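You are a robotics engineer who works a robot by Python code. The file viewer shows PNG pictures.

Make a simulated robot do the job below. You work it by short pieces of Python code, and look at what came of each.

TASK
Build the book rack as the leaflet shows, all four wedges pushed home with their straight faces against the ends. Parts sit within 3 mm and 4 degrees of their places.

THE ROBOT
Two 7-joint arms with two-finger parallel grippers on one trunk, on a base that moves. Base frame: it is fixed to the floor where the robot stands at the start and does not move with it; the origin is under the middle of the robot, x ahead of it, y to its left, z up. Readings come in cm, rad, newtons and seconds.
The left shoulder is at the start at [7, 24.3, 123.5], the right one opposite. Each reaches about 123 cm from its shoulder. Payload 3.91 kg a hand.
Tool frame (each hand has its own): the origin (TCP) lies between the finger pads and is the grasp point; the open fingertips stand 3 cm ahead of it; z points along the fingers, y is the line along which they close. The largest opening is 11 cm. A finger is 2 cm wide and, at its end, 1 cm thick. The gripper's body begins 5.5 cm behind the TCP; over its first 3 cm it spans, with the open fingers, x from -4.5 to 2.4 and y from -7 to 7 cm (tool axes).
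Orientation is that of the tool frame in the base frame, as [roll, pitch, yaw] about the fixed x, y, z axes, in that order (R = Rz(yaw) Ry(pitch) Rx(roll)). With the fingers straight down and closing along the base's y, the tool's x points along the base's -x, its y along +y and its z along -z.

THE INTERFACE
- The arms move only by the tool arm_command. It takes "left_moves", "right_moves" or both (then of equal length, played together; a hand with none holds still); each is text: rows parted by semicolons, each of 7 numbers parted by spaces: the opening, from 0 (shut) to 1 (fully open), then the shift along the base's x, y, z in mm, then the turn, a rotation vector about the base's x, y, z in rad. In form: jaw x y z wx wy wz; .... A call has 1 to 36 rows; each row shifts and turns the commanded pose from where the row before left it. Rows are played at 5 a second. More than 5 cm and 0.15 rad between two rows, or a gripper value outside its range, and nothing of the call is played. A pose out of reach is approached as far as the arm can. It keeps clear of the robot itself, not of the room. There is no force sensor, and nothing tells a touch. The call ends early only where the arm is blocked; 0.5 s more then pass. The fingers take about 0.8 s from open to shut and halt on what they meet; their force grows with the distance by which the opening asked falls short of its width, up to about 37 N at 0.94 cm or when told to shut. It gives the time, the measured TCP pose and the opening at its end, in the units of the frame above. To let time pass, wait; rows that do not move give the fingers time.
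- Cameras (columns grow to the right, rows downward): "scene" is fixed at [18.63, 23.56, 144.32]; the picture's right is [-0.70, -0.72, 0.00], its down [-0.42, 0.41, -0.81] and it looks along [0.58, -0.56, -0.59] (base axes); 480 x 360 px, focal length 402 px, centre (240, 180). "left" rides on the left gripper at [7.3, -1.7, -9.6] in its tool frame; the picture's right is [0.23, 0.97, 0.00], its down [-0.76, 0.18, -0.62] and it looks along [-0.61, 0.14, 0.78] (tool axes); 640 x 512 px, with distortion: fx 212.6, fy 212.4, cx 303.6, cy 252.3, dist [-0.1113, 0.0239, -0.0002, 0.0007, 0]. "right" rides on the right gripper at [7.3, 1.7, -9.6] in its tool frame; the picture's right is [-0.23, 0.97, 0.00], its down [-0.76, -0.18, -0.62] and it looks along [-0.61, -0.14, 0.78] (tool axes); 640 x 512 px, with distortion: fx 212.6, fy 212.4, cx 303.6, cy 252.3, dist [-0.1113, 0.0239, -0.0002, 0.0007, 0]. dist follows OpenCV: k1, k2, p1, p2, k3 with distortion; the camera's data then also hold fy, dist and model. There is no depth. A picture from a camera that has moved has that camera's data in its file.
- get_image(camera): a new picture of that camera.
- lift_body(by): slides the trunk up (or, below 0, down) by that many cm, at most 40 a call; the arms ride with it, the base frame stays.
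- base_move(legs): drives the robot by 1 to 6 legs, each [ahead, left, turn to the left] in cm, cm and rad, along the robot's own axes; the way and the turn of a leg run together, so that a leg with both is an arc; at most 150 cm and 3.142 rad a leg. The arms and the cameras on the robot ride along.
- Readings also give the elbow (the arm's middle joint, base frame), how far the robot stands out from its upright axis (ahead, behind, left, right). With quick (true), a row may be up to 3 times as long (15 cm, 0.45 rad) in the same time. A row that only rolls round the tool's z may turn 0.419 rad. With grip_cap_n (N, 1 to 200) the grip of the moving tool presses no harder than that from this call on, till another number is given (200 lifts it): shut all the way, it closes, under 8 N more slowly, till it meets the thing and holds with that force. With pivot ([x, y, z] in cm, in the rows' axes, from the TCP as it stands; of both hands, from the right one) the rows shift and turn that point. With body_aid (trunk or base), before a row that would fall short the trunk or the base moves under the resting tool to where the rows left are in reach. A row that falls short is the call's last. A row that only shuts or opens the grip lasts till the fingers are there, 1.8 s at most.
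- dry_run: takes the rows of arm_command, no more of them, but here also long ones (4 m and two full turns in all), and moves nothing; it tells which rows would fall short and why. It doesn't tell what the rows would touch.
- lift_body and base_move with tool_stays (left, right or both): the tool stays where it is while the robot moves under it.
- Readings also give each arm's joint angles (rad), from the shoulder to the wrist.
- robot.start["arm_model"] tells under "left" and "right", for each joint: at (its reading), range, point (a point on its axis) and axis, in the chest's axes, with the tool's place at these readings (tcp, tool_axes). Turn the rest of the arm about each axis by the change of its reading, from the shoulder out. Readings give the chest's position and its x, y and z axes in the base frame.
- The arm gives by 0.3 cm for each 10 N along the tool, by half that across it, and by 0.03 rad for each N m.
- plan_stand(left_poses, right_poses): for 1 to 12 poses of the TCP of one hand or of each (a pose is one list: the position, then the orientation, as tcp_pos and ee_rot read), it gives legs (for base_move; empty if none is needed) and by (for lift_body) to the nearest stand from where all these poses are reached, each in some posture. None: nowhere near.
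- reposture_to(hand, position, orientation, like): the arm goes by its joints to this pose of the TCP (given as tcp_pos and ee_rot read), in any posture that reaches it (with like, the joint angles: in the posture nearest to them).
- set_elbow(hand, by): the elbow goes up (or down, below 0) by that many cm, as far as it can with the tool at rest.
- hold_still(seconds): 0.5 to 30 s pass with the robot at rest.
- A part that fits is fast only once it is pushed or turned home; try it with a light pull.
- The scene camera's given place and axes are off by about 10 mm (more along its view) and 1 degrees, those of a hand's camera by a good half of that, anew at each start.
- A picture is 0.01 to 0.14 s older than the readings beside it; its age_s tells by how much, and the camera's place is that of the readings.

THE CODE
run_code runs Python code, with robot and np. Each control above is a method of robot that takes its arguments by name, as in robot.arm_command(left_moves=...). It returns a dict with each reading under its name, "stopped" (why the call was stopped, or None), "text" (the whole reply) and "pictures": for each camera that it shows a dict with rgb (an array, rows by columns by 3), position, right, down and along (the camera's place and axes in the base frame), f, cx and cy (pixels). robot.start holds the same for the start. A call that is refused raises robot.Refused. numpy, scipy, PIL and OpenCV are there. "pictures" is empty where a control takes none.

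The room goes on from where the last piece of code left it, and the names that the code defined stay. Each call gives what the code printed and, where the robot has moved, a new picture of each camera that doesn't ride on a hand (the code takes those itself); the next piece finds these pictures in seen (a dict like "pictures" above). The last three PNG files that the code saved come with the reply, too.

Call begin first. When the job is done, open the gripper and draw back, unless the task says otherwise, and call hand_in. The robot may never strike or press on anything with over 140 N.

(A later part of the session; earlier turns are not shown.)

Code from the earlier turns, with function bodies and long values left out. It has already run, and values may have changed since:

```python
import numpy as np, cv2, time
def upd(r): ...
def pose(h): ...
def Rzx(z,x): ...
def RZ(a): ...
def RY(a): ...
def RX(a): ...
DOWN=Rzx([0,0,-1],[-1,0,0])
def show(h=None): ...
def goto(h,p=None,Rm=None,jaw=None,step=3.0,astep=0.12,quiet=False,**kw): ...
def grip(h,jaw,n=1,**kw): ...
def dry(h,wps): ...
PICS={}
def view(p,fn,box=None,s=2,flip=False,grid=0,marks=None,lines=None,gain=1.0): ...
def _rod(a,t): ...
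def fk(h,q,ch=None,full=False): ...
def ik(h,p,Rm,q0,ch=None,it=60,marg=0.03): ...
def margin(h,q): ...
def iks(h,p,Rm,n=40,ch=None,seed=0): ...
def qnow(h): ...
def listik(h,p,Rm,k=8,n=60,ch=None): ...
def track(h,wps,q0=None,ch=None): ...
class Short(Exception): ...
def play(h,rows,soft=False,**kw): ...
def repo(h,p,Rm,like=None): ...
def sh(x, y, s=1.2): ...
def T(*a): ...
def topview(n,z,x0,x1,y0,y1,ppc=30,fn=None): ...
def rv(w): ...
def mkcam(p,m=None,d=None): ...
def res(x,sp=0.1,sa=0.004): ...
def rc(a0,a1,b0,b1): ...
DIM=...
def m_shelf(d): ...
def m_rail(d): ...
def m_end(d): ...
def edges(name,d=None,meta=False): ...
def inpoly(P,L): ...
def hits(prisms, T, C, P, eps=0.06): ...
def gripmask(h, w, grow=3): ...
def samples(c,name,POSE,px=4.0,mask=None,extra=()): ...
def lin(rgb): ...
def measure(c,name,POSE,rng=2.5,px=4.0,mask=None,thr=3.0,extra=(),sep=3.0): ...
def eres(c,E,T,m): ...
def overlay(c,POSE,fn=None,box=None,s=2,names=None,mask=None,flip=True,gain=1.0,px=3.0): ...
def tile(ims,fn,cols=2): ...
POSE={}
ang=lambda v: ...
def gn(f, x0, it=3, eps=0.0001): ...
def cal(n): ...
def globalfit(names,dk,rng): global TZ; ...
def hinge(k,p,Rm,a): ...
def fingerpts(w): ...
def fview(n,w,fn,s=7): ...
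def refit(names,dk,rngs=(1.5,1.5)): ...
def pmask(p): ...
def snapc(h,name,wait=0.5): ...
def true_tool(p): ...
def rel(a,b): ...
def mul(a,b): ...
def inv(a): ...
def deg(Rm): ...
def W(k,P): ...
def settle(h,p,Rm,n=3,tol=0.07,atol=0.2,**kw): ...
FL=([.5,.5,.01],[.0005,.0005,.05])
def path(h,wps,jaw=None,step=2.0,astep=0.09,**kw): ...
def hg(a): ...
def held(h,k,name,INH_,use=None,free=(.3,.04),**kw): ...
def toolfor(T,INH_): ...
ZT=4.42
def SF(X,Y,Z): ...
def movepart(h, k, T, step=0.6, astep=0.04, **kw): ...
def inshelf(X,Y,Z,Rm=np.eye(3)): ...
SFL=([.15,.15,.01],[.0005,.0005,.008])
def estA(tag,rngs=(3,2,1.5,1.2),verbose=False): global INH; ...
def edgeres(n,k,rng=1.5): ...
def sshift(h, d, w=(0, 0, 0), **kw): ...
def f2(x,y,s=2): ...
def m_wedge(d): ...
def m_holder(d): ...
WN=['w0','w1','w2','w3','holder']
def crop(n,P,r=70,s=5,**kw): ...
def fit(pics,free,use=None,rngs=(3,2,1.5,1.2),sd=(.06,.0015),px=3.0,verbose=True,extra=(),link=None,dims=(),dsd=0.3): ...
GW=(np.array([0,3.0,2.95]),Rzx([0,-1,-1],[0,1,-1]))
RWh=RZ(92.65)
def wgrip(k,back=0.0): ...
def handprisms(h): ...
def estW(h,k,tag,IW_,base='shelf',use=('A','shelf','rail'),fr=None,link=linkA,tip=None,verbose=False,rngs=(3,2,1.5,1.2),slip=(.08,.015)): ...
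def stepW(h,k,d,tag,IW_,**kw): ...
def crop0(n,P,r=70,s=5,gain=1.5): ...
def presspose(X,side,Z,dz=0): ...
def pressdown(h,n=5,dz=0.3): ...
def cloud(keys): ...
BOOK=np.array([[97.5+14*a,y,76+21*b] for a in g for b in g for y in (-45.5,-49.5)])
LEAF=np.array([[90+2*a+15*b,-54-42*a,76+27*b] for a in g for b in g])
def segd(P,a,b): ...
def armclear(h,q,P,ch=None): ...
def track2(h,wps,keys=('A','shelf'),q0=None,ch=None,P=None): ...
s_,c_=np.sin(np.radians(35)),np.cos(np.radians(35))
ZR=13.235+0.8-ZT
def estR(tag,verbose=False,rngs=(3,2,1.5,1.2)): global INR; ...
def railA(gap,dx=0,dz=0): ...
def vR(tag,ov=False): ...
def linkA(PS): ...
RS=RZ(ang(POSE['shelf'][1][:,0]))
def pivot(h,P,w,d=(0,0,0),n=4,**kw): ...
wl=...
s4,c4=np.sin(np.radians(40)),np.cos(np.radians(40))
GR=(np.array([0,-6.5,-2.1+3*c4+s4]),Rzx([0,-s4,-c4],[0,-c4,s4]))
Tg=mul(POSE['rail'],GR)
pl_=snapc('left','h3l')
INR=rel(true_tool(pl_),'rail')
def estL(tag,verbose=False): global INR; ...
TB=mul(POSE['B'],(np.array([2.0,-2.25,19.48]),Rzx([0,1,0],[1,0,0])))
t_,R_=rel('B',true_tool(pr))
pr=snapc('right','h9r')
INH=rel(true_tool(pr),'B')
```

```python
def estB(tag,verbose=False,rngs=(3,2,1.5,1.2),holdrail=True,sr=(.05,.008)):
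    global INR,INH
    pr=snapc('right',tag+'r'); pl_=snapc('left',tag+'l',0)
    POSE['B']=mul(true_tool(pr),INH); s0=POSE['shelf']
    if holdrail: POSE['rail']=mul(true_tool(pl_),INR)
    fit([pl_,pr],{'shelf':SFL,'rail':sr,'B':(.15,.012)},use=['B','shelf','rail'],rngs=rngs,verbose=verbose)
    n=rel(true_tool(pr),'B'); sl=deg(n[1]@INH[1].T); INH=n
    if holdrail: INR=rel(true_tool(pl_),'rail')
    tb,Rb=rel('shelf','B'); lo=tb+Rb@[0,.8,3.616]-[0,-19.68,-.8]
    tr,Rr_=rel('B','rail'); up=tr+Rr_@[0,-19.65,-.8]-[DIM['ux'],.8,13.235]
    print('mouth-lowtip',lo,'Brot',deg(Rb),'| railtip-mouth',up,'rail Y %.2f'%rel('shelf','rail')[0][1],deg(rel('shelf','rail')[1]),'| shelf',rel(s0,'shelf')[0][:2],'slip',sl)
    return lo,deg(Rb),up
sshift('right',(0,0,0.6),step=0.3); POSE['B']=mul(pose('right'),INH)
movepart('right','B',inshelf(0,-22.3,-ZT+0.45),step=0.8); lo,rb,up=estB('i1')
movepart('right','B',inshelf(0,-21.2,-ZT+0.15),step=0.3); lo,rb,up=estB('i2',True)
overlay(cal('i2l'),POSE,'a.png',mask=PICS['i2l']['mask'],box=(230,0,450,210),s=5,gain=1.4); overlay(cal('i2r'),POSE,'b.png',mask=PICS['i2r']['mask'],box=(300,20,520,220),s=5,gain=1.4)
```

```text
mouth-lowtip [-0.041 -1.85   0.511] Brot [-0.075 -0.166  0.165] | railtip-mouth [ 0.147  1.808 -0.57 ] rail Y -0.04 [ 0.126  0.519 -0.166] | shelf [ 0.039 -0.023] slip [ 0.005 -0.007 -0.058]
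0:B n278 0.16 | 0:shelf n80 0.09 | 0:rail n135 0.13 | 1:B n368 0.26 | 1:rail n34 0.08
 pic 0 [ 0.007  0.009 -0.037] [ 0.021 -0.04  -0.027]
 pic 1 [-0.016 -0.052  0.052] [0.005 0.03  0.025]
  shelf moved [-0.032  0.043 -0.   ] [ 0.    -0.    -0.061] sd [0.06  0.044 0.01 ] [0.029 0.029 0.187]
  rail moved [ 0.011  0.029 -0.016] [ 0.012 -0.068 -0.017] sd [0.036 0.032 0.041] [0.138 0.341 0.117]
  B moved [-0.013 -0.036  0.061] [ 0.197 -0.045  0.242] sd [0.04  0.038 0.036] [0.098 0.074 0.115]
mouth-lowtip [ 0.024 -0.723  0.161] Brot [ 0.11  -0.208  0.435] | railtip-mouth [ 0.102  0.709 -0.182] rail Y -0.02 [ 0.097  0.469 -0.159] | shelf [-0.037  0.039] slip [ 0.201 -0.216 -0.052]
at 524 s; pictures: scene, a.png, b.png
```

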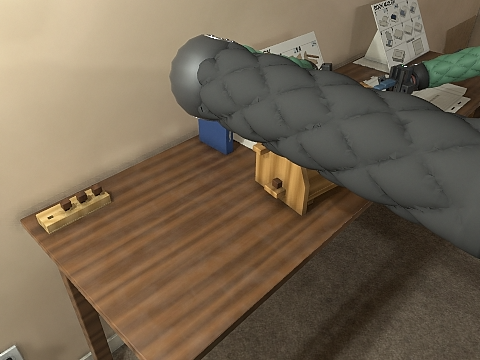

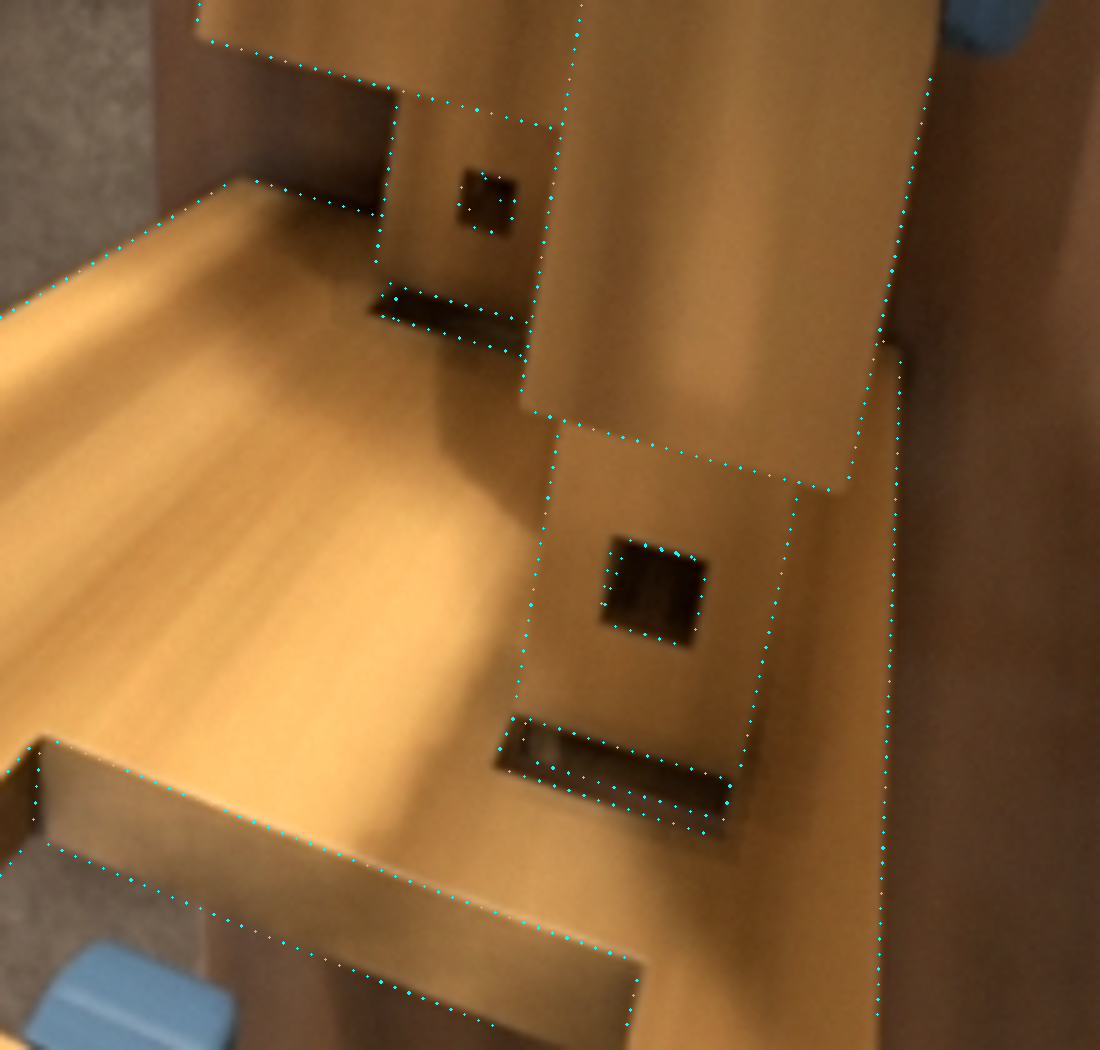

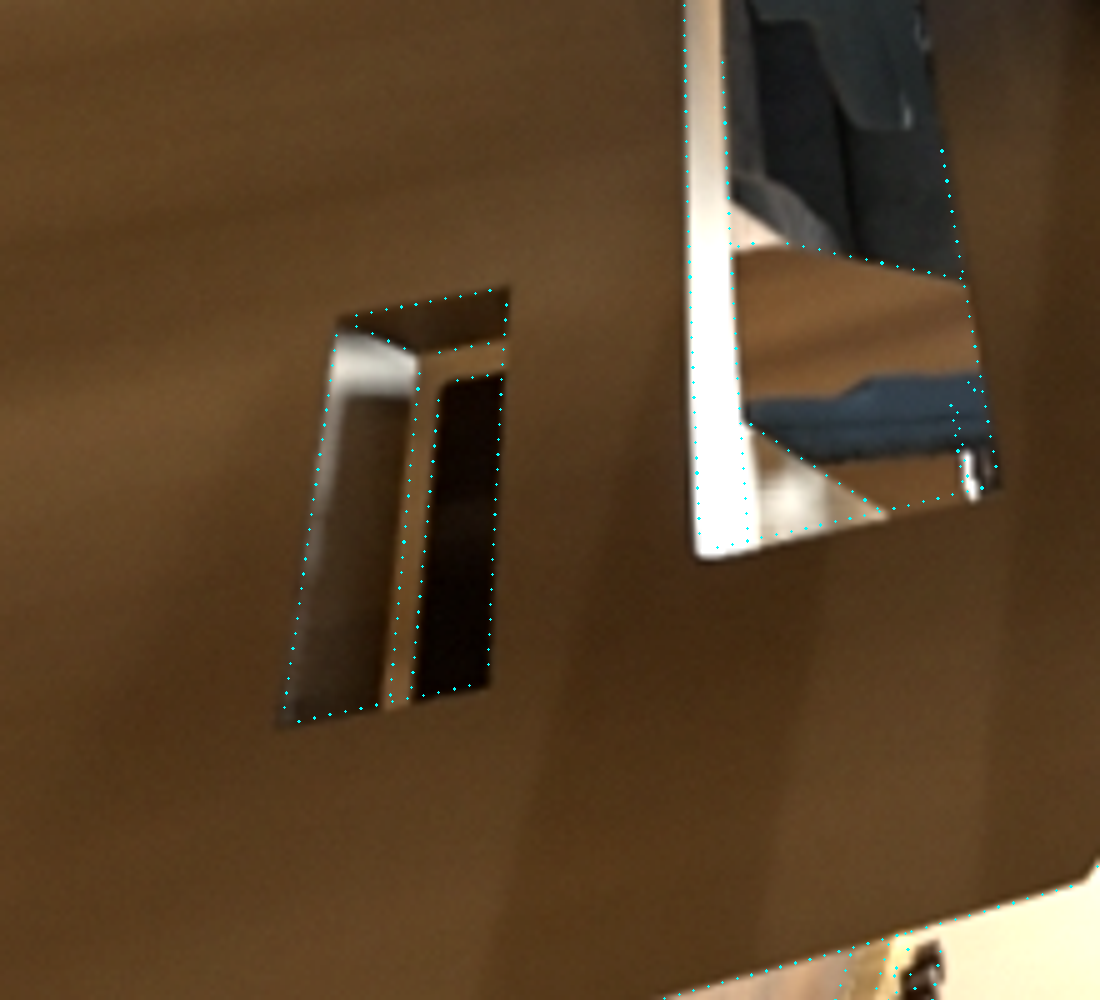

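```python
sshift('right',(-lo[0],0.45,-0.08),(-0.1,0.2,-0.4),step=0.12); lo,rb,up=estB('i3')
for i in range(4):
    z0=lo[2]
    sshift('right',(-0.8*lo[0],np.clip(-0.17-lo[1],-.1,.1),-max(0.04,min(0.1,lo[2]))),step=0.06); lo,rb,up=estB('i4')
    if abs(lo[2]-z0)<0.012 and lo[2]<0.05: break
```

```text
mouth-lowtip [-0.079 -0.232  0.093] Brot [ 0.312  0.319 -0.043] | railtip-mouth [ 0.109  0.275 -0.11 ] rail Y -0.05 [ 0.26   0.524 -0.198] | shelf [-0.007 -0.028] slip [-0.04  -0.049 -0.022]
mouth-lowtip [-0.028 -0.099  0.051] Brot [0.364 0.309 0.01 ] | railtip-mouth [ 0.064  0.145 -0.031] rail Y -0.05 [ 0.236  0.439 -0.282] | shelf [-0.04   0.031] slip [ 0.064 -0.059  0.002]
mouth-lowtip [ 0.023 -0.171 -0.023] Brot [0.509 0.142 0.089] | railtip-mouth [-0.007  0.219  0.005] rail Y -0.06 [ 0.276  0.302 -0.278] | shelf [0.057 0.006] slip [-0.03   0.037  0.008]
mouth-lowtip [ 0.027 -0.172 -0.027] Brot [0.497 0.137 0.118] | railtip-mouth [-0.002  0.23   0.008] rail Y -0.05 [ 0.327  0.25  -0.231] | shelf [0.011 0.002] slip [-0.011  0.015 -0.005]
at 530 s; pictures: scene
```

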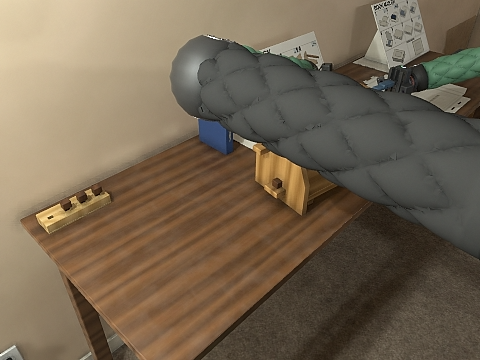

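```python
S_before=POSE['shelf']
sshift('right',(-0.015,0.35,0.02),step=0.08); lo,rb,up=estB('i5')
sshift('right',(0,0.3,0),step=0.08); lo,rb,up=estB('i6')
print(rel(S_before,'shelf')[0])
tile([view('i6l',None,box=(270,30,400,200),s=5.5,gain=1.5,flip=True),view('i6r',None,box=(390,40,520,210),s=5.5,gain=2,flip=True)],'a.png')
```

```text
mouth-lowtip [ 0.073  0.02  -0.007] Brot [ 0.068 -0.11  -0.071] | railtip-mouth [0.027 0.002 0.02 ] rail Y -0.03 [ 0.265  0.244 -0.226] | shelf [-0.029 -0.02 ] slip [-0.091 -0.053 -0.045]
mouth-lowtip [ 0.033  0.023 -0.043] Brot [-0.608 -0.075 -0.029] | railtip-mouth [ 0.008 -0.135  0.043] rail Y -0.05 [ 0.227  0.159 -0.319] | shelf [-0.021 -0.001] slip [-0.232  0.052 -0.103]
[-0.049 -0.021  0.001]
at 533 s; pictures: scene, a.png
```

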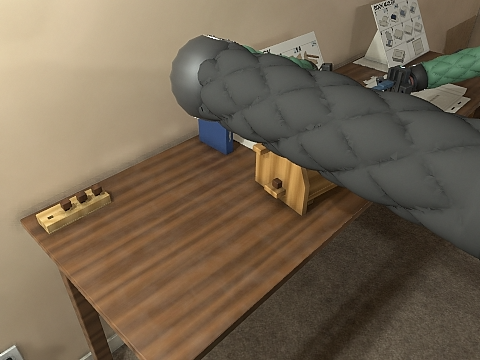

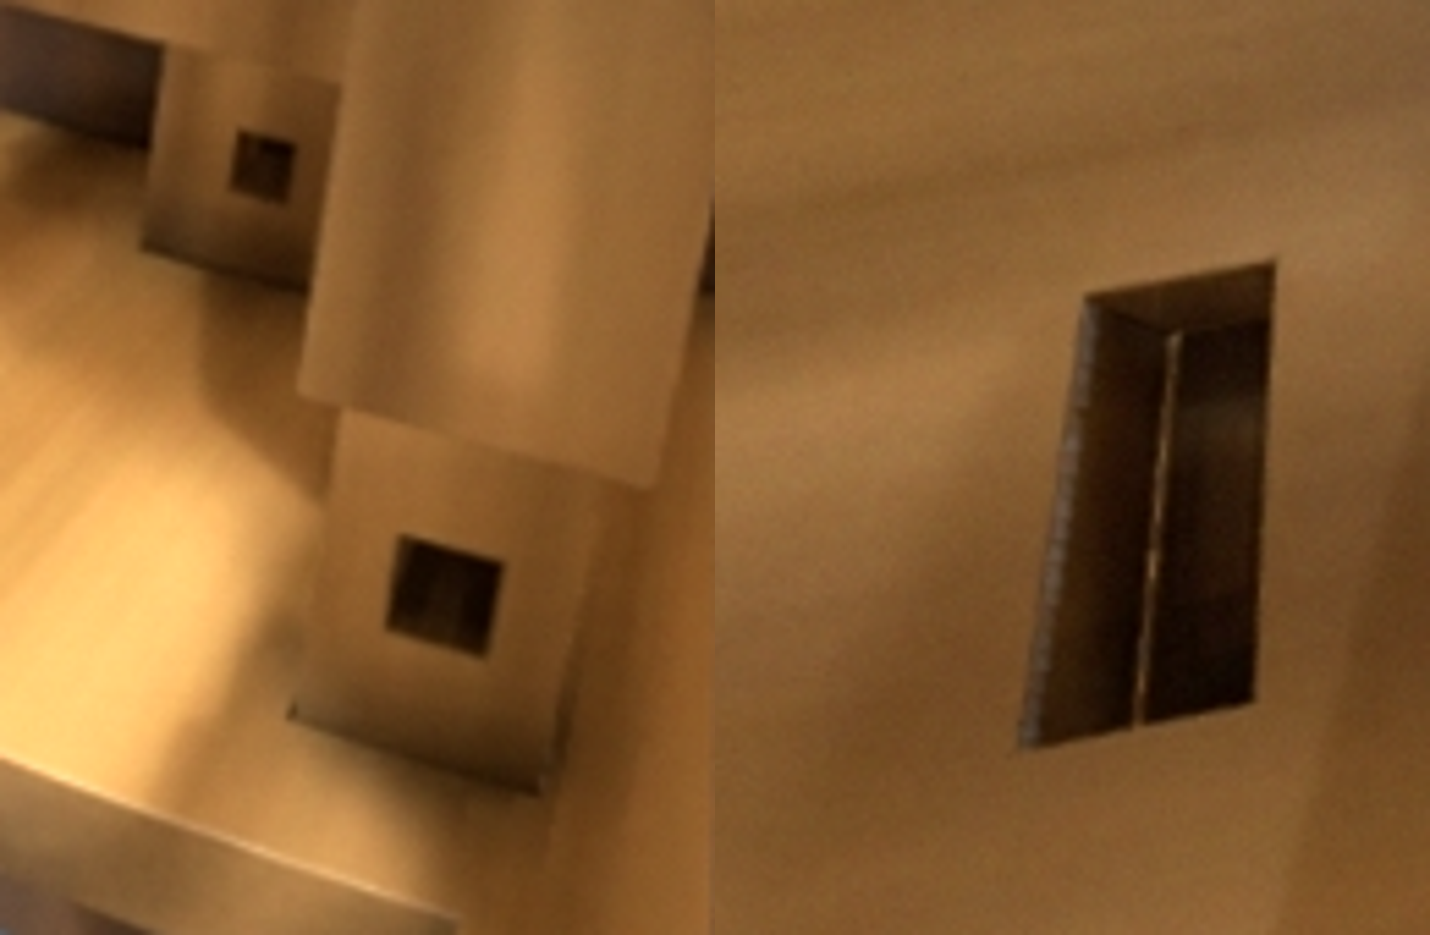

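```python
for d in [(-0.06,0,0),(-0.06,0,0)]:
    sshift('right',d,(0.15,0,0),step=0.04); lo,rb,up=estB('i7')
    if lo[1]>0.1: break
tile([view('i7l',None,box=(270,30,400,200),s=5.5,gain=1.5,flip=True),view('i7r',None,box=(390,40,520,210),s=5.5,gain=2,flip=True)],'a.png')
```

```text
mouth-lowtip [ 0.028  0.016 -0.041] Brot [-0.659 -0.072 -0.054] | railtip-mouth [-0.001 -0.128  0.037] rail Y -0.04 [ 0.226  0.09  -0.389] | shelf [ 0.002 -0.003] slip [-0.048 -0.012  0.005]
mouth-lowtip [0.009 0.233 0.015] Brot [-0.019 -0.091 -0.15 ] | railtip-mouth [ 0.052 -0.243  0.011] rail Y -0.06 [ 0.239  0.049 -0.373] | shelf [0.001 0.01 ] slip [ 0.03   0.018 -0.044]
at 535 s; pictures: scene, a.png
```

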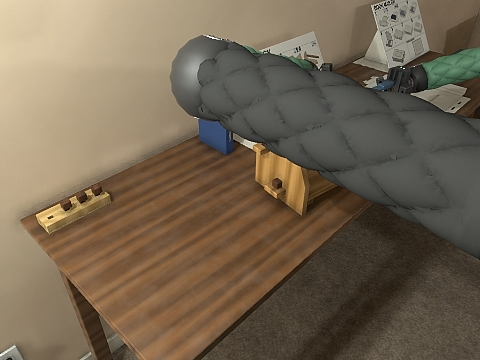

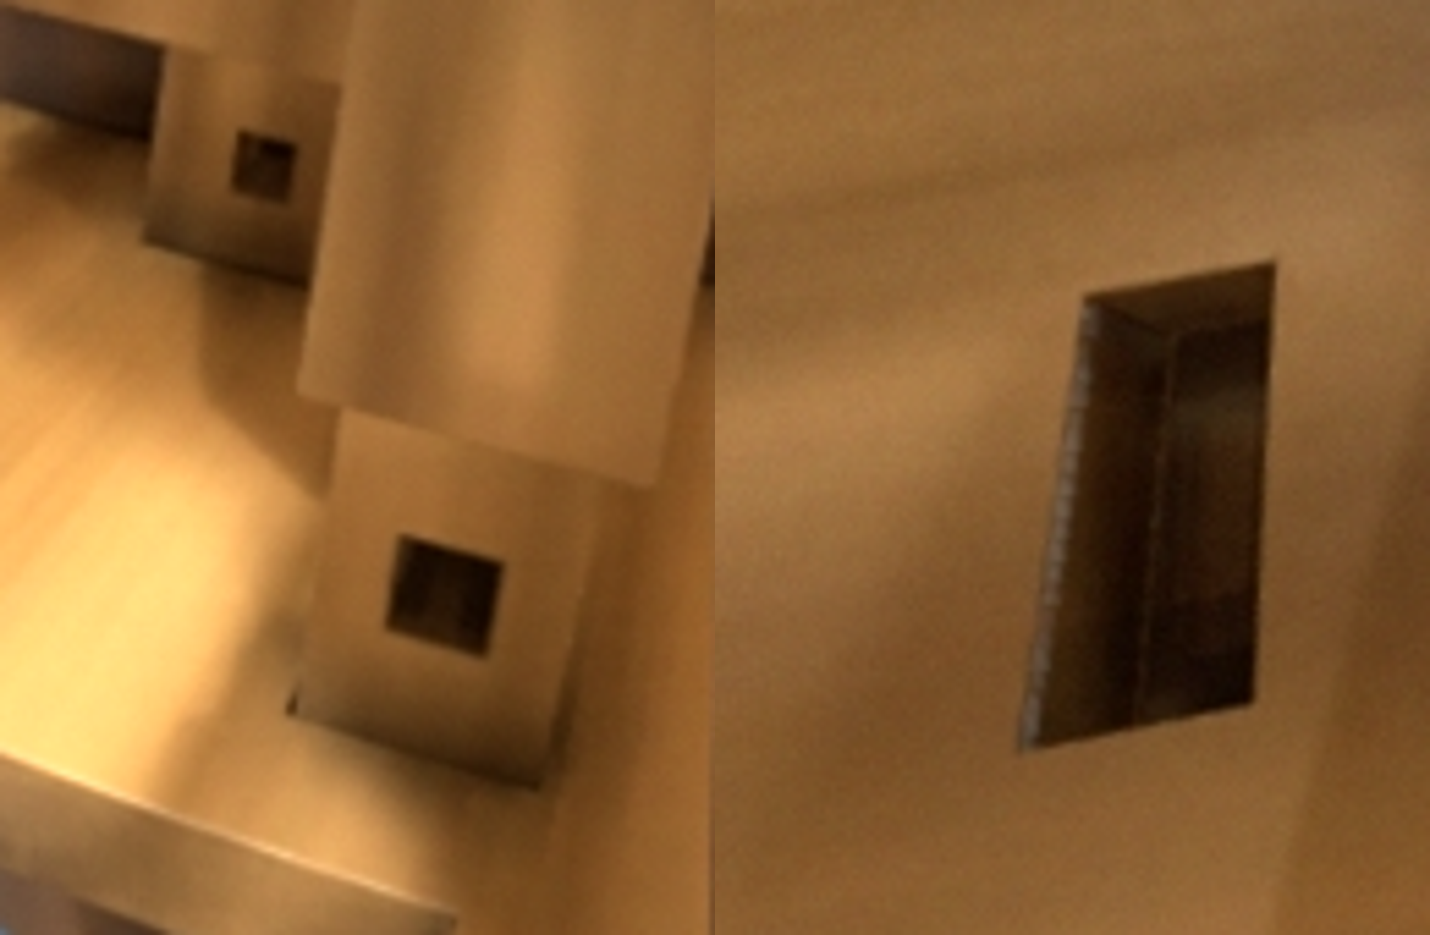

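```python
for dy in [0.5,0.8,1.0,1.0,0.8]:
    sshift('right',(0.02,dy,0),(-0.6*rb[0],0,-0.5*rb[2]),step=0.2); lo,rb,up=estB('i8',rngs=(4,3,2,1.5))
    if np.linalg.norm(rel(S_before,'shelf')[0])>0.3 or abs(rb[0])>1.3: break
print(rel(S_before,'shelf')[0])
tile([overlay(cal('i8l'),POSE,None,mask=PICS['i8l']['mask'],box=(250,10,440,220),s=4,gain=1.5),overlay(cal('i8r'),POSE,None,mask=PICS['i8r']['mask'],box=(400,10,640,260),s=3.3,gain=2)],'a.png')
```

```text
mouth-lowtip [-0.04   0.489 -0.108] Brot [-0.498 -0.033 -0.282] | railtip-mouth [ 0.03  -0.672 -0.015] rail Y -0.17 [ 0.523 -0.08  -0.443] | shelf [0.032 0.086] slip [-0.263  0.122 -0.024]
mouth-lowtip [ 0.061  1.435 -0.024] Brot [-0.261 -0.053 -0.413] | railtip-mouth [ 0.014 -1.456  0.013] rail Y -0.06 [ 0.351 -0.136 -0.336] | shelf [-0.001 -0.081] slip [-0.065  0.27   0.032]
mouth-lowtip [0.028 2.734 0.056] Brot [ 0.459 -0.116  0.146] | railtip-mouth [ 0.01  -2.653  0.014] rail Y -0.01 [ 0.212  0.252 -0.444] | shelf [-0.048 -0.032] slip [-0.063 -0.262  0.031]
mouth-lowtip [0.035 3.85  0.022] Brot [ 0.377 -0.151  0.176] | railtip-mouth [ 0.042 -3.71   0.027] rail Y 0.06 [ 0.048  0.343 -0.122] | shelf [ 0.086 -0.07 ] slip [0.027 0.126 0.001]
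mouth-lowtip [-0.017  4.469  0.019] Brot [-0.234  0.018  0.086] | railtip-mouth [ 0.038 -4.456 -0.065] rail Y 0.03 [ 0.243  0.439 -0.323] | shelf [-0.077  0.001] slip [-0.004 -0.035 -0.021]
[-0.052 -0.109  0.001]
at 545 s; pictures: scene, a.png
```

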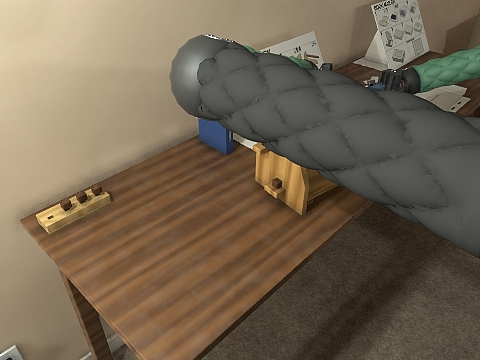

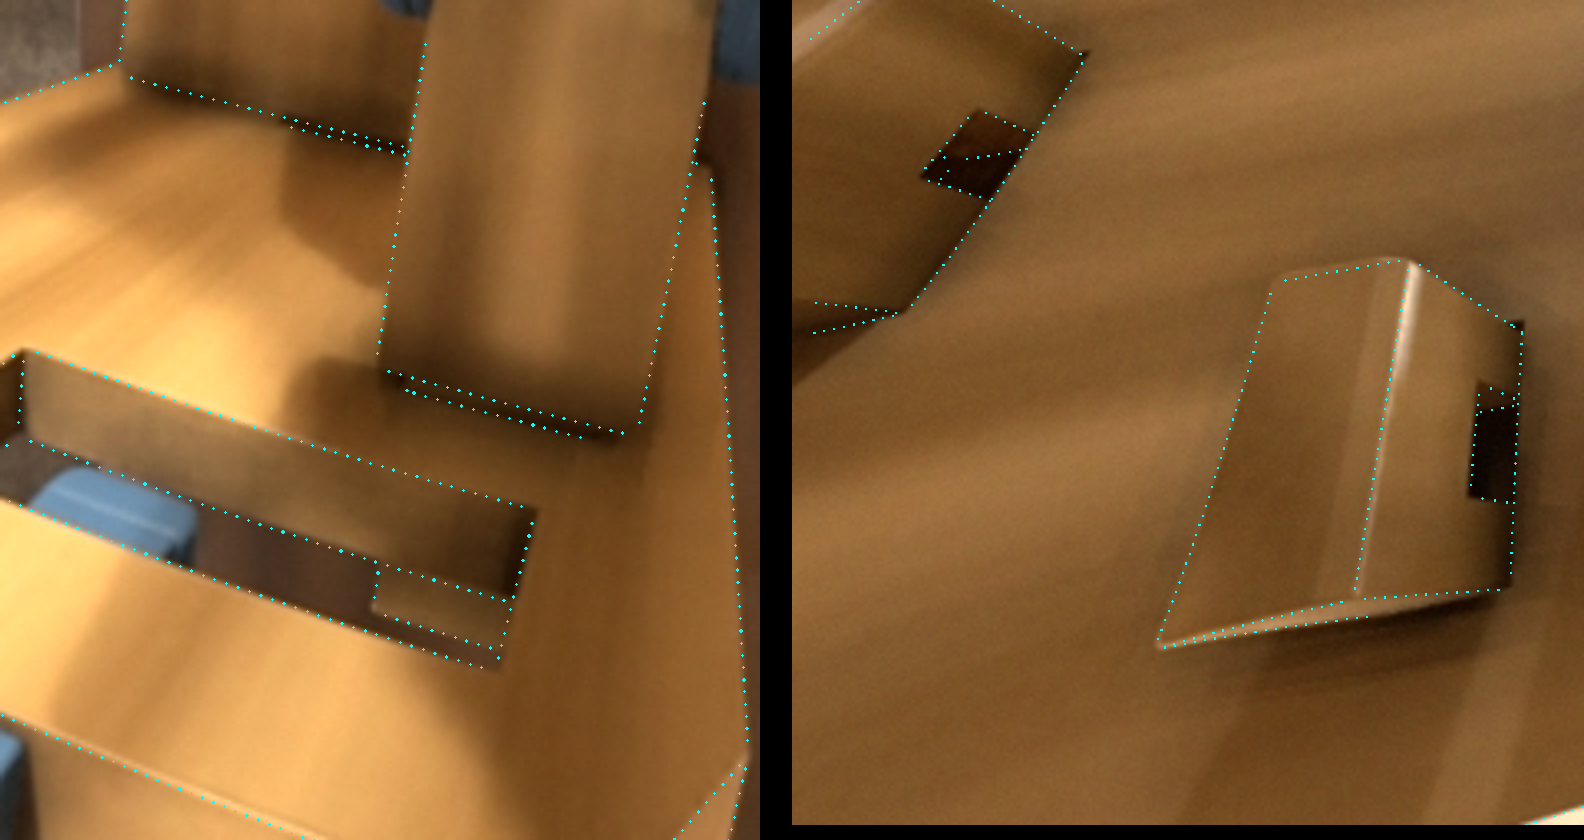

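```python
for dy,rx in [(0.2,0.4),(0.1,0.3)]:
    sshift('right',(0,dy,0),(rx,0,0),step=0.08); lo,rb,up=estB('i9')
print(rel(S_before,'shelf')[0])
tile([view('i9l',None,box=(250,60,440,220),s=4,gain=1.7,flip=True),view('i9r',None,box=(400,60,640,260),s=3.3,gain=2,flip=True)],'a.png')
```

```text
mouth-lowtip [-0.04   4.762  0.001] Brot [ 0.016  0.005 -0.024] | railtip-mouth [ 0.056 -4.598 -0.042] rail Y 0.13 [ 0.242  0.445 -0.311] | shelf [-0.003 -0.056] slip [0.058 0.039 0.009]
mouth-lowtip [-0.06   4.782 -0.009] Brot [ 0.07  -0.008 -0.182] | railtip-mouth [ 0.064 -4.587 -0.039] rail Y 0.13 [ 0.315  0.426 -0.37 ] | shelf [0.008 0.032] slip [-0.065  0.076  0.004]
[-0.048 -0.133  0.001]
at 547 s; pictures: scene, a.png
```

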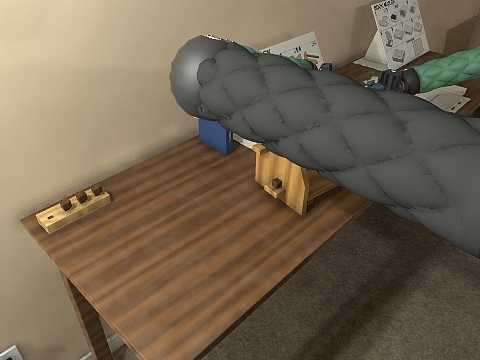

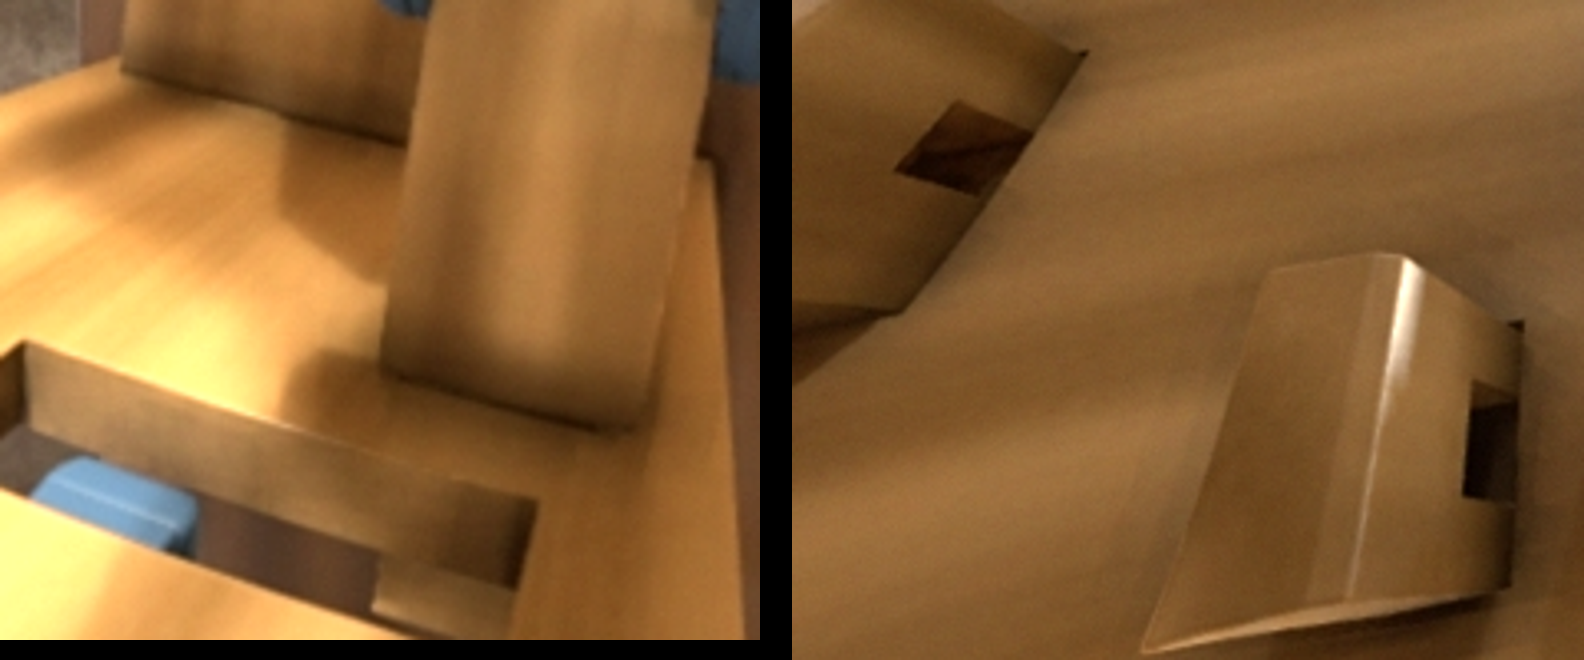

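```python
sshift('left',(0,-0.12,0),step=0.05); lo,rb,up=estB('j1')
sshift('right',(0,0,0.02),(-0.3,0,0),step=0.05)
grip('left',0.55,n=3)
sshift('left',(0,1,5),step=1)
grip('right',0.31,n=3)
sshift('right',(0,-4,0),step=0.7)
p0,R0=pose('right'); path('right',[(p0+RS@[0,-4,0],R0)],jaw=0.31,step=1.5)
pr=snapc('right','j2r'); pl_=snapc('left','j2l',0)
def linkAll(PS):
    out=[]
    for k,s in (('A',1),('B',-1)):
        t,Rm=rel(PS['shelf'],PS[k]); m=t+Rm@[0,0,3.616]; out+=[(m-[0,s*15.82,3.616-ZT])/[.04,.12,.04],deg(Rm)/[2.,.2,.6]]
    t,Rm=rel(PS['shelf'],PS['rail']); out+=[(t-[6.2,0,ZR-.04])/[.06,.4,.06],deg(Rm)/[.2,.6,.25]]
    return np.concatenate(out)
FRK={'shelf':SFL,'rail':(.2,.01),'B':(.2,.015),'A':(.3,.03)}
POSE['A']=inshelf(0,15.8,-ZT)
fit([pl_,pr],FRK,use=['B','shelf','rail'],link=linkAll)
for k in ['B','rail']: print(k,rel('shelf',k)[0],deg(rel('shelf',k)[1]))
```

```text
mouth-lowtip [-0.051  4.787 -0.013] Brot [ 0.086 -0.05  -0.161] | railtip-mouth [ 0.054 -4.68  -0.004] rail Y 0.04 [ 0.352  0.334 -0.405] | shelf [-0.005  0.028] slip [-0.094 -0.148  0.005]
left width 6.07
right width 3.36
right at [ 69.82 -84.3   95.47] err [-0.125 -0.009  0.02 ] [0. 0. 0.] w 3.36 q [ 1.41  1.29 -1.9   1.52  0.17  1.24 -0.53]
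0:B n337 0.20 | 0:shelf n36 0.23 | 0:rail n89 0.12 | 1:B n301 0.20 | 1:shelf n69 0.14 | 1:rail n53 0.36
 pic 0 [-0.001  0.038  0.011] [-0.026 -0.049  0.011]
 pic 1 [ 0.002 -0.02   0.037] [ 0.004  0.032 -0.008]
  shelf moved [ 0.02   0.005 -0.001] [ 0.008  0.002 -0.294] sd [0.054 0.045 0.01 ] [0.028 0.028 0.148]
  rail moved [-0.074 -0.114 -0.126] [-0.202 -0.121  0.131] sd [0.047 0.103 0.039] [0.134 0.38  0.121]
  B moved [-0.02  -0.1   -0.023] [-0.129  0.112 -0.011] sd [0.045 0.046 0.023] [0.104 0.079 0.1  ]
  A moved [0.101 0.011 0.001] [-0.023  0.009 -0.262] sd [0.094 0.135 0.042] [1.255 0.25  0.582]
B [  0.004 -15.798  -4.45 ] [-0.063  0.043  0.123]
rail [ 6.248 -0.057  9.595] [0.158 0.187 0.021]
at 555 s; pictures: scene
```

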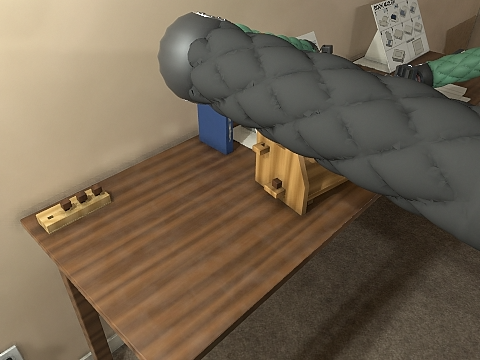

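```python
RS=RZ(ang(POSE['shelf'][1][:,0]))
p0,R0=pose('left')
Rl=RS@RZ(-90)@RY(-50)@DOWN
wl=[(p0+[0,2,13],R0),(SF(6.2,16,31),RS@RX(-35)@DOWN),(SF(4,34,26),RS@RZ(-90)@RY(-35)@DOWN),(SF(3,30,16),Rl)]
track2('left',wl,keys=('A','B'))
path('left',wl[:1],step=2.5); path('left',wl[1:],jaw=1.0,step=3,astep=0.1)
p0,R0=pose('right'); path('right',[(p0+[0,-2,20],R0)],step=3)
pl_=snapc('left','j3l')
fit([pl_,PICS['j2l'],PICS['j2r']],dict(FRK,w0=(.2,.03)),use=['A','B','shelf','rail','w0'],link=linkAll,rngs=(4,3,2,1.5),verbose=False)
def report(ks=('A','B','rail','w0')):
    for k in ks: print(k,rel('shelf',k)[0],deg(rel('shelf',k)[1]))
report()
overlay(cal(pl_),POSE,'a.png',mask=pl_['mask'],box=(120,0,480,300),s=3.6)
```

```text
ok [ 1.76  0.17 -1.83  1.45  2.2  -0.77  2.48] marg 0.52 el [ 58.  -5. 133.] clear [39.5 13.7 11.7]
ok [ 1.64  0.48 -1.6   1.59  2.   -1.07  0.89] marg 0.59 el [ 55.  11. 127.] clear [44.8 22.2 15.5]
ok [ 1.44  0.74 -1.42  1.67  1.92 -1.21 -0.84] marg 0.80 el [ 47.  23. 119.] clear [53.7 26.7 17.2]
ok [ 1.22  0.73 -1.36  1.66  2.02 -0.99 -1.01] marg 0.84 el [ 46.  22. 110.] clear [58.4 24.9 15.5]
left at [ 76.57 -62.76 108.98] err [ 0.04 -0.15  0.06] [-0.005 -0.044  0.037] w 6.07 q [ 1.77  0.18 -1.83  1.47  2.2  -0.76  2.5 ]
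left at [ 77.83 -29.03  96.56] err [ 0.183 -0.108  0.168] [-0.159 -0.187 -0.408] w 10.99 q [ 1.23  0.74 -1.36  1.68  2.02 -1.   -1.01]
right at [ 70.13 -86.22 115.51] err [ 0.14 -0.01 -0.04] [ 0.    -0.     0.115] w 3.36 q [ 1.61  1.4  -1.76  1.62  0.07  1.24 -0.18]
A [ 0.015 15.896 -4.391] [0.258 0.074 0.3  ]
B [  0.004 -15.802  -4.452] [-0.105  0.039  0.079]
rail [ 6.26  -0.041  9.543] [-0.     0.097 -0.048]
w0 [-0.085 16.663 -0.005] [0.987 0.229 0.188]
at 567 s; pictures: scene, a.png
```

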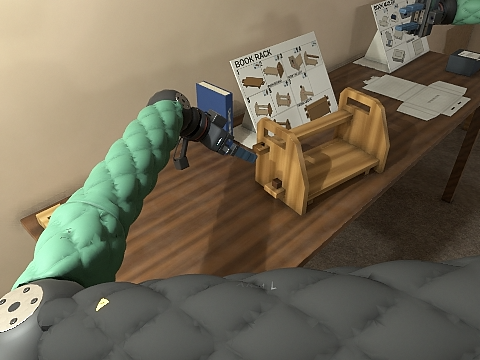

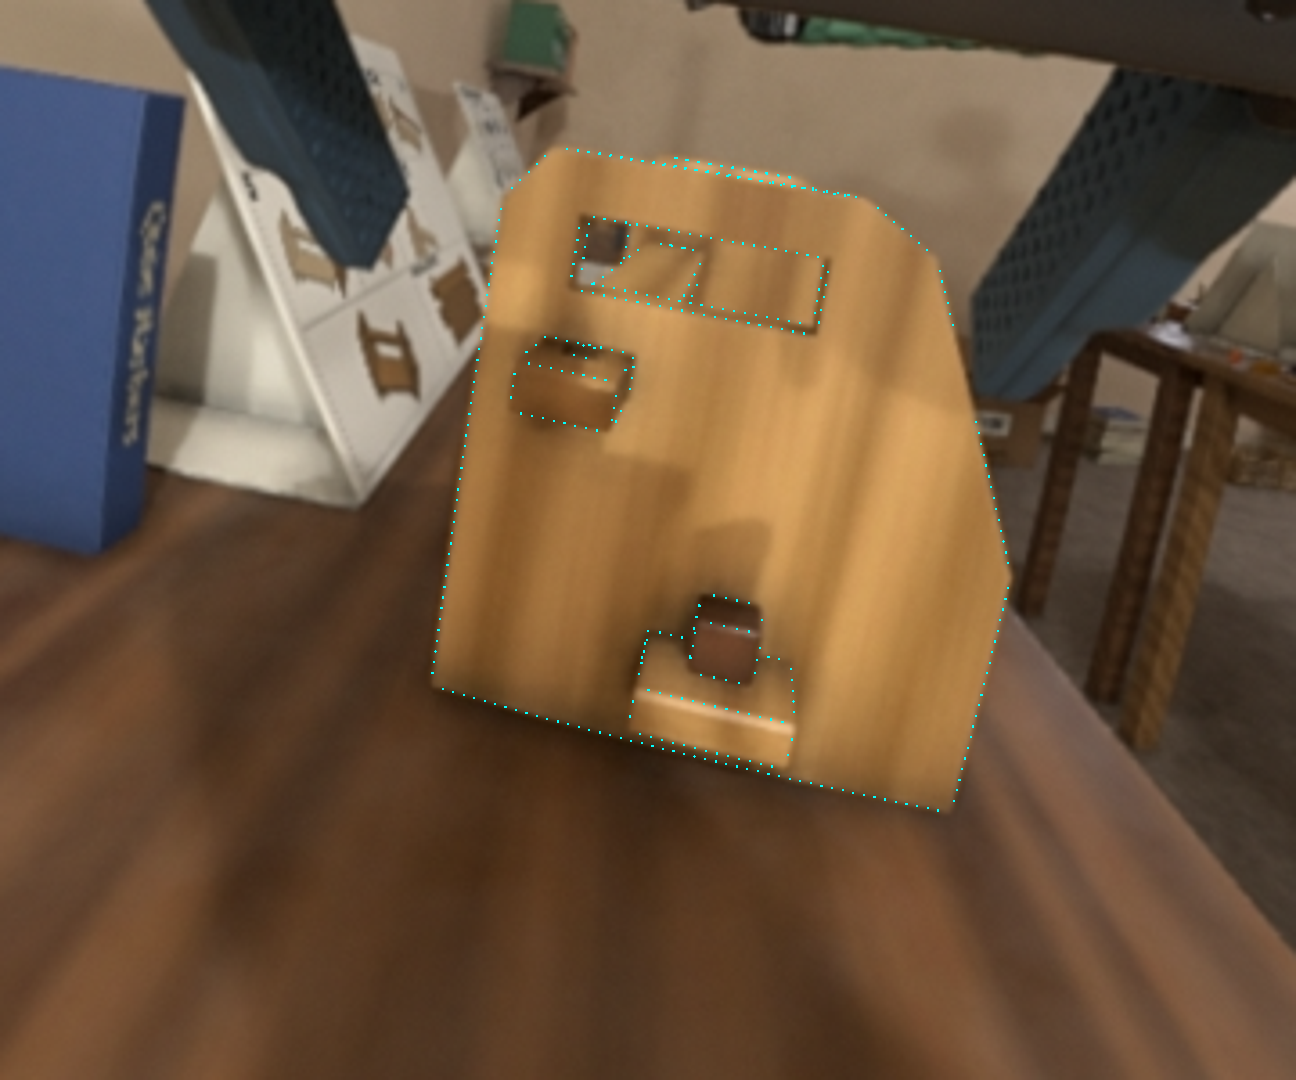

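```python
path('left',[([72,-12,106],RZ(-60)@RY(-25)@DOWN),([60,10,116],RZ(-30)@DOWN)],step=3)
r=upd(robot.base_move(legs=[[11,0,0]])); print(r['robot x, y, heading'],r['stopped']); show()
T1=wgrip('w3',3.0)
RWR=RZ(180)
Tins=mul(inshelf(0,-16.65,0.06,RWR),GW)
go=[([80,-60,118],RZ(45)@RY(-45)@DOWN),([88,-20,112],RZ(10)@RY(-45)@DOWN),(T1[0]+[-2,0,6],T1[1]),wgrip('w3')]
back=[(T1[0]+[0,0,6],T1[1]),([86,-20,112],RZ(10)@RY(-45)@DOWN),([76,-62,112],RZ(50)@RY(-45)@DOWN),(Tins[0]+[0,-8,22],Tins[1]),(Tins[0]+[0,-4,6],Tins[1]),Tins]
track2('right',go+back,keys=('A','B','rail')); dry('right',go+back)
```

```text
left at [ 60.16   9.86 115.98] err [ 0.16 -0.14 -0.02] [ 0.236 -0.003  0.115] w 10.99 q [ 1.74  1.33 -1.52  2.08  1.71 -1.74  0.24]
[8.82, -34.91, 0.002] None
left p [ 71.24   9.82 115.92] z [ 0.     0.003 -1.   ] x [-0.867  0.499  0.001] w 10.99 q [ 1.74  1.33 -1.52  2.08  1.71 -1.74  0.24] el [ 32.  41. 127.]
right p [ 81.11 -86.3  115.5 ] z [0.124 0.992 0.014] x [ 0.992 -0.124 -0.002] w 3.36 q [ 1.61  1.4  -1.76  1.61  0.07  1.24 -0.17] el [  29. -112.  123.]
FAIL [ 2.48  1.01 -2.54  2.1  -1.08  0.46  2.97] marg 0.03 el [  37. -104.  146.] clear [43.9 23.1 17.7]
FAIL [ 2.41 -0.12 -2.51  1.84  1.2  -0.54  2.02] marg 0.03 el [ 54. -50. 162.] clear [45.8 23.6 19.4]
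ok [ 1.91 -0.36 -2.54  1.26  1.27 -0.7   1.95] marg 0.03 el [ 64. -38. 137.] clear [32.8 25.7 24.9]
ok [ 1.7  -0.35 -2.54  1.05  1.21 -0.7   1.85] marg 0.03 el [ 66. -38. 127.] clear [23.  19.2 29.4]
ok [ 1.86 -0.32 -2.48  1.2   1.25 -0.73  1.86] marg 0.06 el [ 65. -40. 135.] clear [26.9 21.9 30.1]
ok [ 2.34 -0.01 -2.39  1.88  1.16 -0.7   1.97] marg 0.10 el [ 57. -56. 159.] clear [33.4 25.4 24.8]
ok [ 2.42  1.14 -2.54  2.22  1.71 -0.47  0.04] marg 0.03 el [  35. -107.  140.] clear [45.4 23.4 16.3]
ok [ 2.37  1.59 -2.45  1.94  2.27 -1.18 -1.28] marg 0.05 el [  19. -113.  123.] clear [45.9 22.2 13.7]
ok [ 2.07  1.44 -2.54  1.92  2.38 -0.83 -1.52] marg 0.03 el [  26. -112.  126.] clear [45.3 16.   7. ]
ok [ 1.91  1.32 -2.53  1.91  2.47 -0.66 -1.62] marg 0.03 el [  31. -111.  126.] clear [43.2 10.3  2.3]
right hand would fall short: row 4, 5, 6, 7, 8, 9, 10, 11, 12, 13, 14, 15, 16, 17, 18, 19, 20 (row 4: joint 6, 7 at its end (1 is at the shoulder); short by 11.5 cm and 0.175 rad; another posture of the arm reaches the last pose; with body_aid the robot looks for a place from which the rows are in reach)
at 573 s; pictures: scene
```

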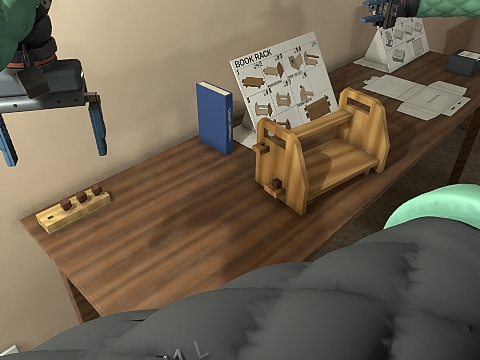

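```python
go=[([84,-45,118],Rzx([1,0.2,0],[0,-1,0])),([90,-25,112],RZ(10)@RY(-45)@DOWN),(T1[0]+[-2,0,6],T1[1]),wgrip('w3')]
track2('right',go+back,keys=('A','B','rail')); dry('right',go+back)
```

```text
ok [ 0.65  0.52 -0.63  2.27 -0.09 -1.13 -0.78] marg 0.23 el [ 47. -84.  87.] clear [ 8.1  5.9 14.9]
ok [ 0.63 -0.37 -0.32  1.85 -0.28 -1.79  0.1 ] marg 0.03 el [ 48. -38.  86.] clear [ 1.9  4.  15.9]
ok [ 0.67 -0.37 -0.59  1.26 -0.35 -1.37  0.63] marg 0.03 el [ 49. -37.  87.] clear [ 6.9  7.7 21.8]
ok [ 0.7  -0.37 -0.58  1.05 -0.35 -1.18  0.69] marg 0.03 el [ 50. -38.  88.] clear [ 5.8  6.4 29.4]
ok [ 0.71 -0.37 -0.58  1.2  -0.33 -1.34  0.64] marg 0.03 el [ 51. -37.  88.] clear [ 5.7  6.8 30.1]
ok [ 0.67 -0.27 -0.52  1.88 -0.18 -1.86  0.33] marg 0.05 el [ 51. -43.  85.] clear [ 4.7  6.1 24.8]
ok [ 0.51  0.34  0.1   2.22  1.04 -1.98 -0.25] marg 0.03 el [ 44. -77.  81.] clear [ 5.   5.4 16.3]
ok [ 0.23  0.76  0.35  1.94  1.71 -1.98 -0.93] marg 0.03 el [ 28. -97.  88.] clear [10.   7.4 13.7]
ok [ 0.06  0.64  0.29  1.92  1.51 -1.85 -1.14] marg 0.05 el [ 22. -92.  81.] clear [30.8 15.7  7. ]
ok [ 0.01  0.58  0.23  1.91  1.42 -1.79 -1.18] marg 0.19 el [ 20. -89.  79.] clear [33.  10.3  2.3]
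every row is in reach
at 573 s; pictures: scene
```

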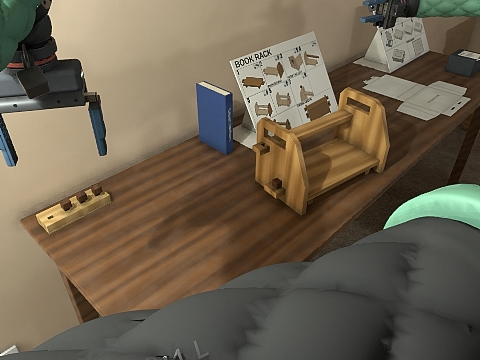

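```python
P_=np.concatenate([cloud(('A','B','rail')),BOOK,LEAF])
def jcheck(h,q1,n=8):
    q0=qnow(h)
    for t in np.linspace(0,1,n):
        q=q0+(q1-q0)*t; p,Rm,J,_=fk(h,q,None,True); print(np.round(p),'el',np.round(J[3]),armclear(h,q,P_))
pt,Rt=np.array([86,-55,116.]),RZ(25)@RY(-45)@DOWN
q,ok=ik('right',pt,Rt,[1.7,0.7,-1.7,2.0,0.9,-0.9,0.9]); print(q,ok); jcheck('right',q)
track2('right',go[1:]+back,keys=('A','B','rail'),q0=q)
```

```text
[ 1.777  1.018 -1.701  2.105  1.141 -0.954  0.825] True
[ 80. -86. 116.] el [  29. -111.  124.] [43.5, 27.4, 21.9]
[ 86. -80. 120.] el [  32. -111.  124.] [42.5, 25.5, 21.0]
[ 90. -75. 123.] el [  35. -110.  125.] [41.4, 22.8, 21.6]
[ 93. -70. 124.] el [  37. -109.  126.] [40.3, 21.8, 21.7]
[ 95. -66. 123.] el [  40. -107.  127.] [39.3, 22.5, 22.0]
[ 94. -62. 121.] el [  42. -106.  128.] [38.3, 24.2, 22.5]
[ 91. -58. 119.] el [  45. -105.  129.] [37.5, 26.0, 23.7]
[ 86. -55. 116.] el [  47. -103.  130.] [36.8, 27.6, 23.5]
ok [ 1.71  0.39 -1.7   1.85  0.89 -1.29  1.43] marg 0.41 el [ 67. -76. 130.] clear [25.  24.7 18.3]
ok [ 1.46 -0.05 -1.8   1.26  0.71 -1.19  1.55] marg 0.35 el [ 69. -52. 117.] clear [13.8 11.2 21.8]
ok [ 1.36 -0.12 -1.84  1.05  0.67 -1.06  1.51] marg 0.29 el [ 68. -49. 112.] clear [ 8.1  6.3 29.4]
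ok [ 1.45 -0.07 -1.8   1.2   0.72 -1.16  1.52] marg 0.31 el [ 69. -52. 117.] clear [10.8  8.8 30.1]
ok [ 1.7   0.31 -1.68  1.88  0.88 -1.36  1.51] marg 0.39 el [ 68. -72. 130.] clear [16.  12.5 24.8]
ok [ 1.78  1.29 -1.78  2.22  1.57 -0.75  0.07] marg 0.27 el [  34. -110.  127.] clear [25.  23.4 16.3]
ok [ 1.69  1.58 -1.79  1.94  2.29 -1.17 -1.29] marg 0.31 el [  19. -113.  123.] clear [43.2 22.2 13.7]
ok [ 1.52  1.48 -1.94  1.92  2.28 -0.89 -1.45] marg 0.57 el [  24. -112.  122.] clear [45.1 16.   7. ]
ok [ 1.45  1.4  -1.98  1.91  2.28 -0.75 -1.47] marg 0.58 el [  28. -112.  121.] clear [43.2 10.3  2.3]
at 573 s; pictures: none, as the robot has not moved
```

```python
repo('right',pt,Rt,q)
path('right',[([90,-25,112],RZ(10)@RY(-45)@DOWN)],jaw=0.28,step=3)
r=upd(robot.set_elbow(hand='right',by=10)); show('right')
def hoverwedge(h,k,tag):
    T1=wgrip(k,3.0)
    path(h,[(T1[0]+[-2,0,6],T1[1])],jaw=0.28,step=2.5); print(armclear(h,qnow(h),P_))
    goto(h,*T1,step=0.9); settle(h,*T1); print(armclear(h,qnow(h),P_))
    p=snapc(h,tag); ks=[x for x in WN if np.linalg.norm(POSE[x][0]-POSE['holder'][0])<15]
    # move the whole holder group together
    T_={x:rel('holder',x) for x in ks if x!='holder'}
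    lk=lambda PS: np.concatenate([(rel(PS['holder'],PS[x])[0]-T_[x][0])/0.03 for x in T_])
    fit([p],{x:([.3,.3,.05],.004) for x in ks},use=ks,rngs=(5,3,2,1.5),verbose=False,sd=(.02,.001),link=lk)
    print('tool in wedge',rel((POSE[k][0],RWh),true_tool(p))[0],POSE[k][0],POSE['holder'][0],p['d'])
    return overlay(cal(p),POSE,'a.png',mask=p['mask'],box=(160,80,460,300),s=4.5,names=ks)
hoverwedge('right','w3','k1')
```

```text
right p [ 86.08 -54.97 116.15] z [ 0.64   0.298 -0.708] x [-0.643 -0.297 -0.706] w 3.36 q [ 1.76  1.03 -1.67  2.13  1.13 -0.97  0.83] el [  47. -103.  130.]
right at [ 89.93 -25.07 111.82] err [-0.07 -0.07 -0.18] [-0.278  0.264  0.179] w 3.06 q [ 1.7   0.4  -1.66  1.88  0.88 -1.32  1.42]
right p [ 89.97 -25.07 111.81] z [ 0.695  0.127 -0.708] x [-0.697 -0.127 -0.706] w 3.06 q [ 1.88  0.37 -1.88  1.88  0.96 -1.16  1.55] el [ 65. -75. 139.]
right at [97.87 -5.74 90.67] err [ 0.006 -0.014 -0.068] [-0.302 -0.107  0.055] w 3.06 q [ 1.6  -0.08 -1.98  1.3   0.84 -1.12  1.68]
[19.3, 16.0, 30.7]
right at [99.8  -5.8  84.77] err [-0.064 -0.074  0.032] ang 0.28 w 3.06 q [ 1.52 -0.11 -2.01  1.2   0.8  -1.05  1.67]
right settled [99.84 -5.69 84.79] err [-0.024  0.036  0.052] [-0.08   0.306  0.299] w 3.06
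[14.6, 11.7, 29.5]
tool in wedge [0.083 5.137 5.088] [105.025  -5.495  79.683] [104.917   0.832  76.028] [-0.001  0.    -0.019 -0.001  0.001  0.   ]
at 589 s; pictures: scene, a.png
```

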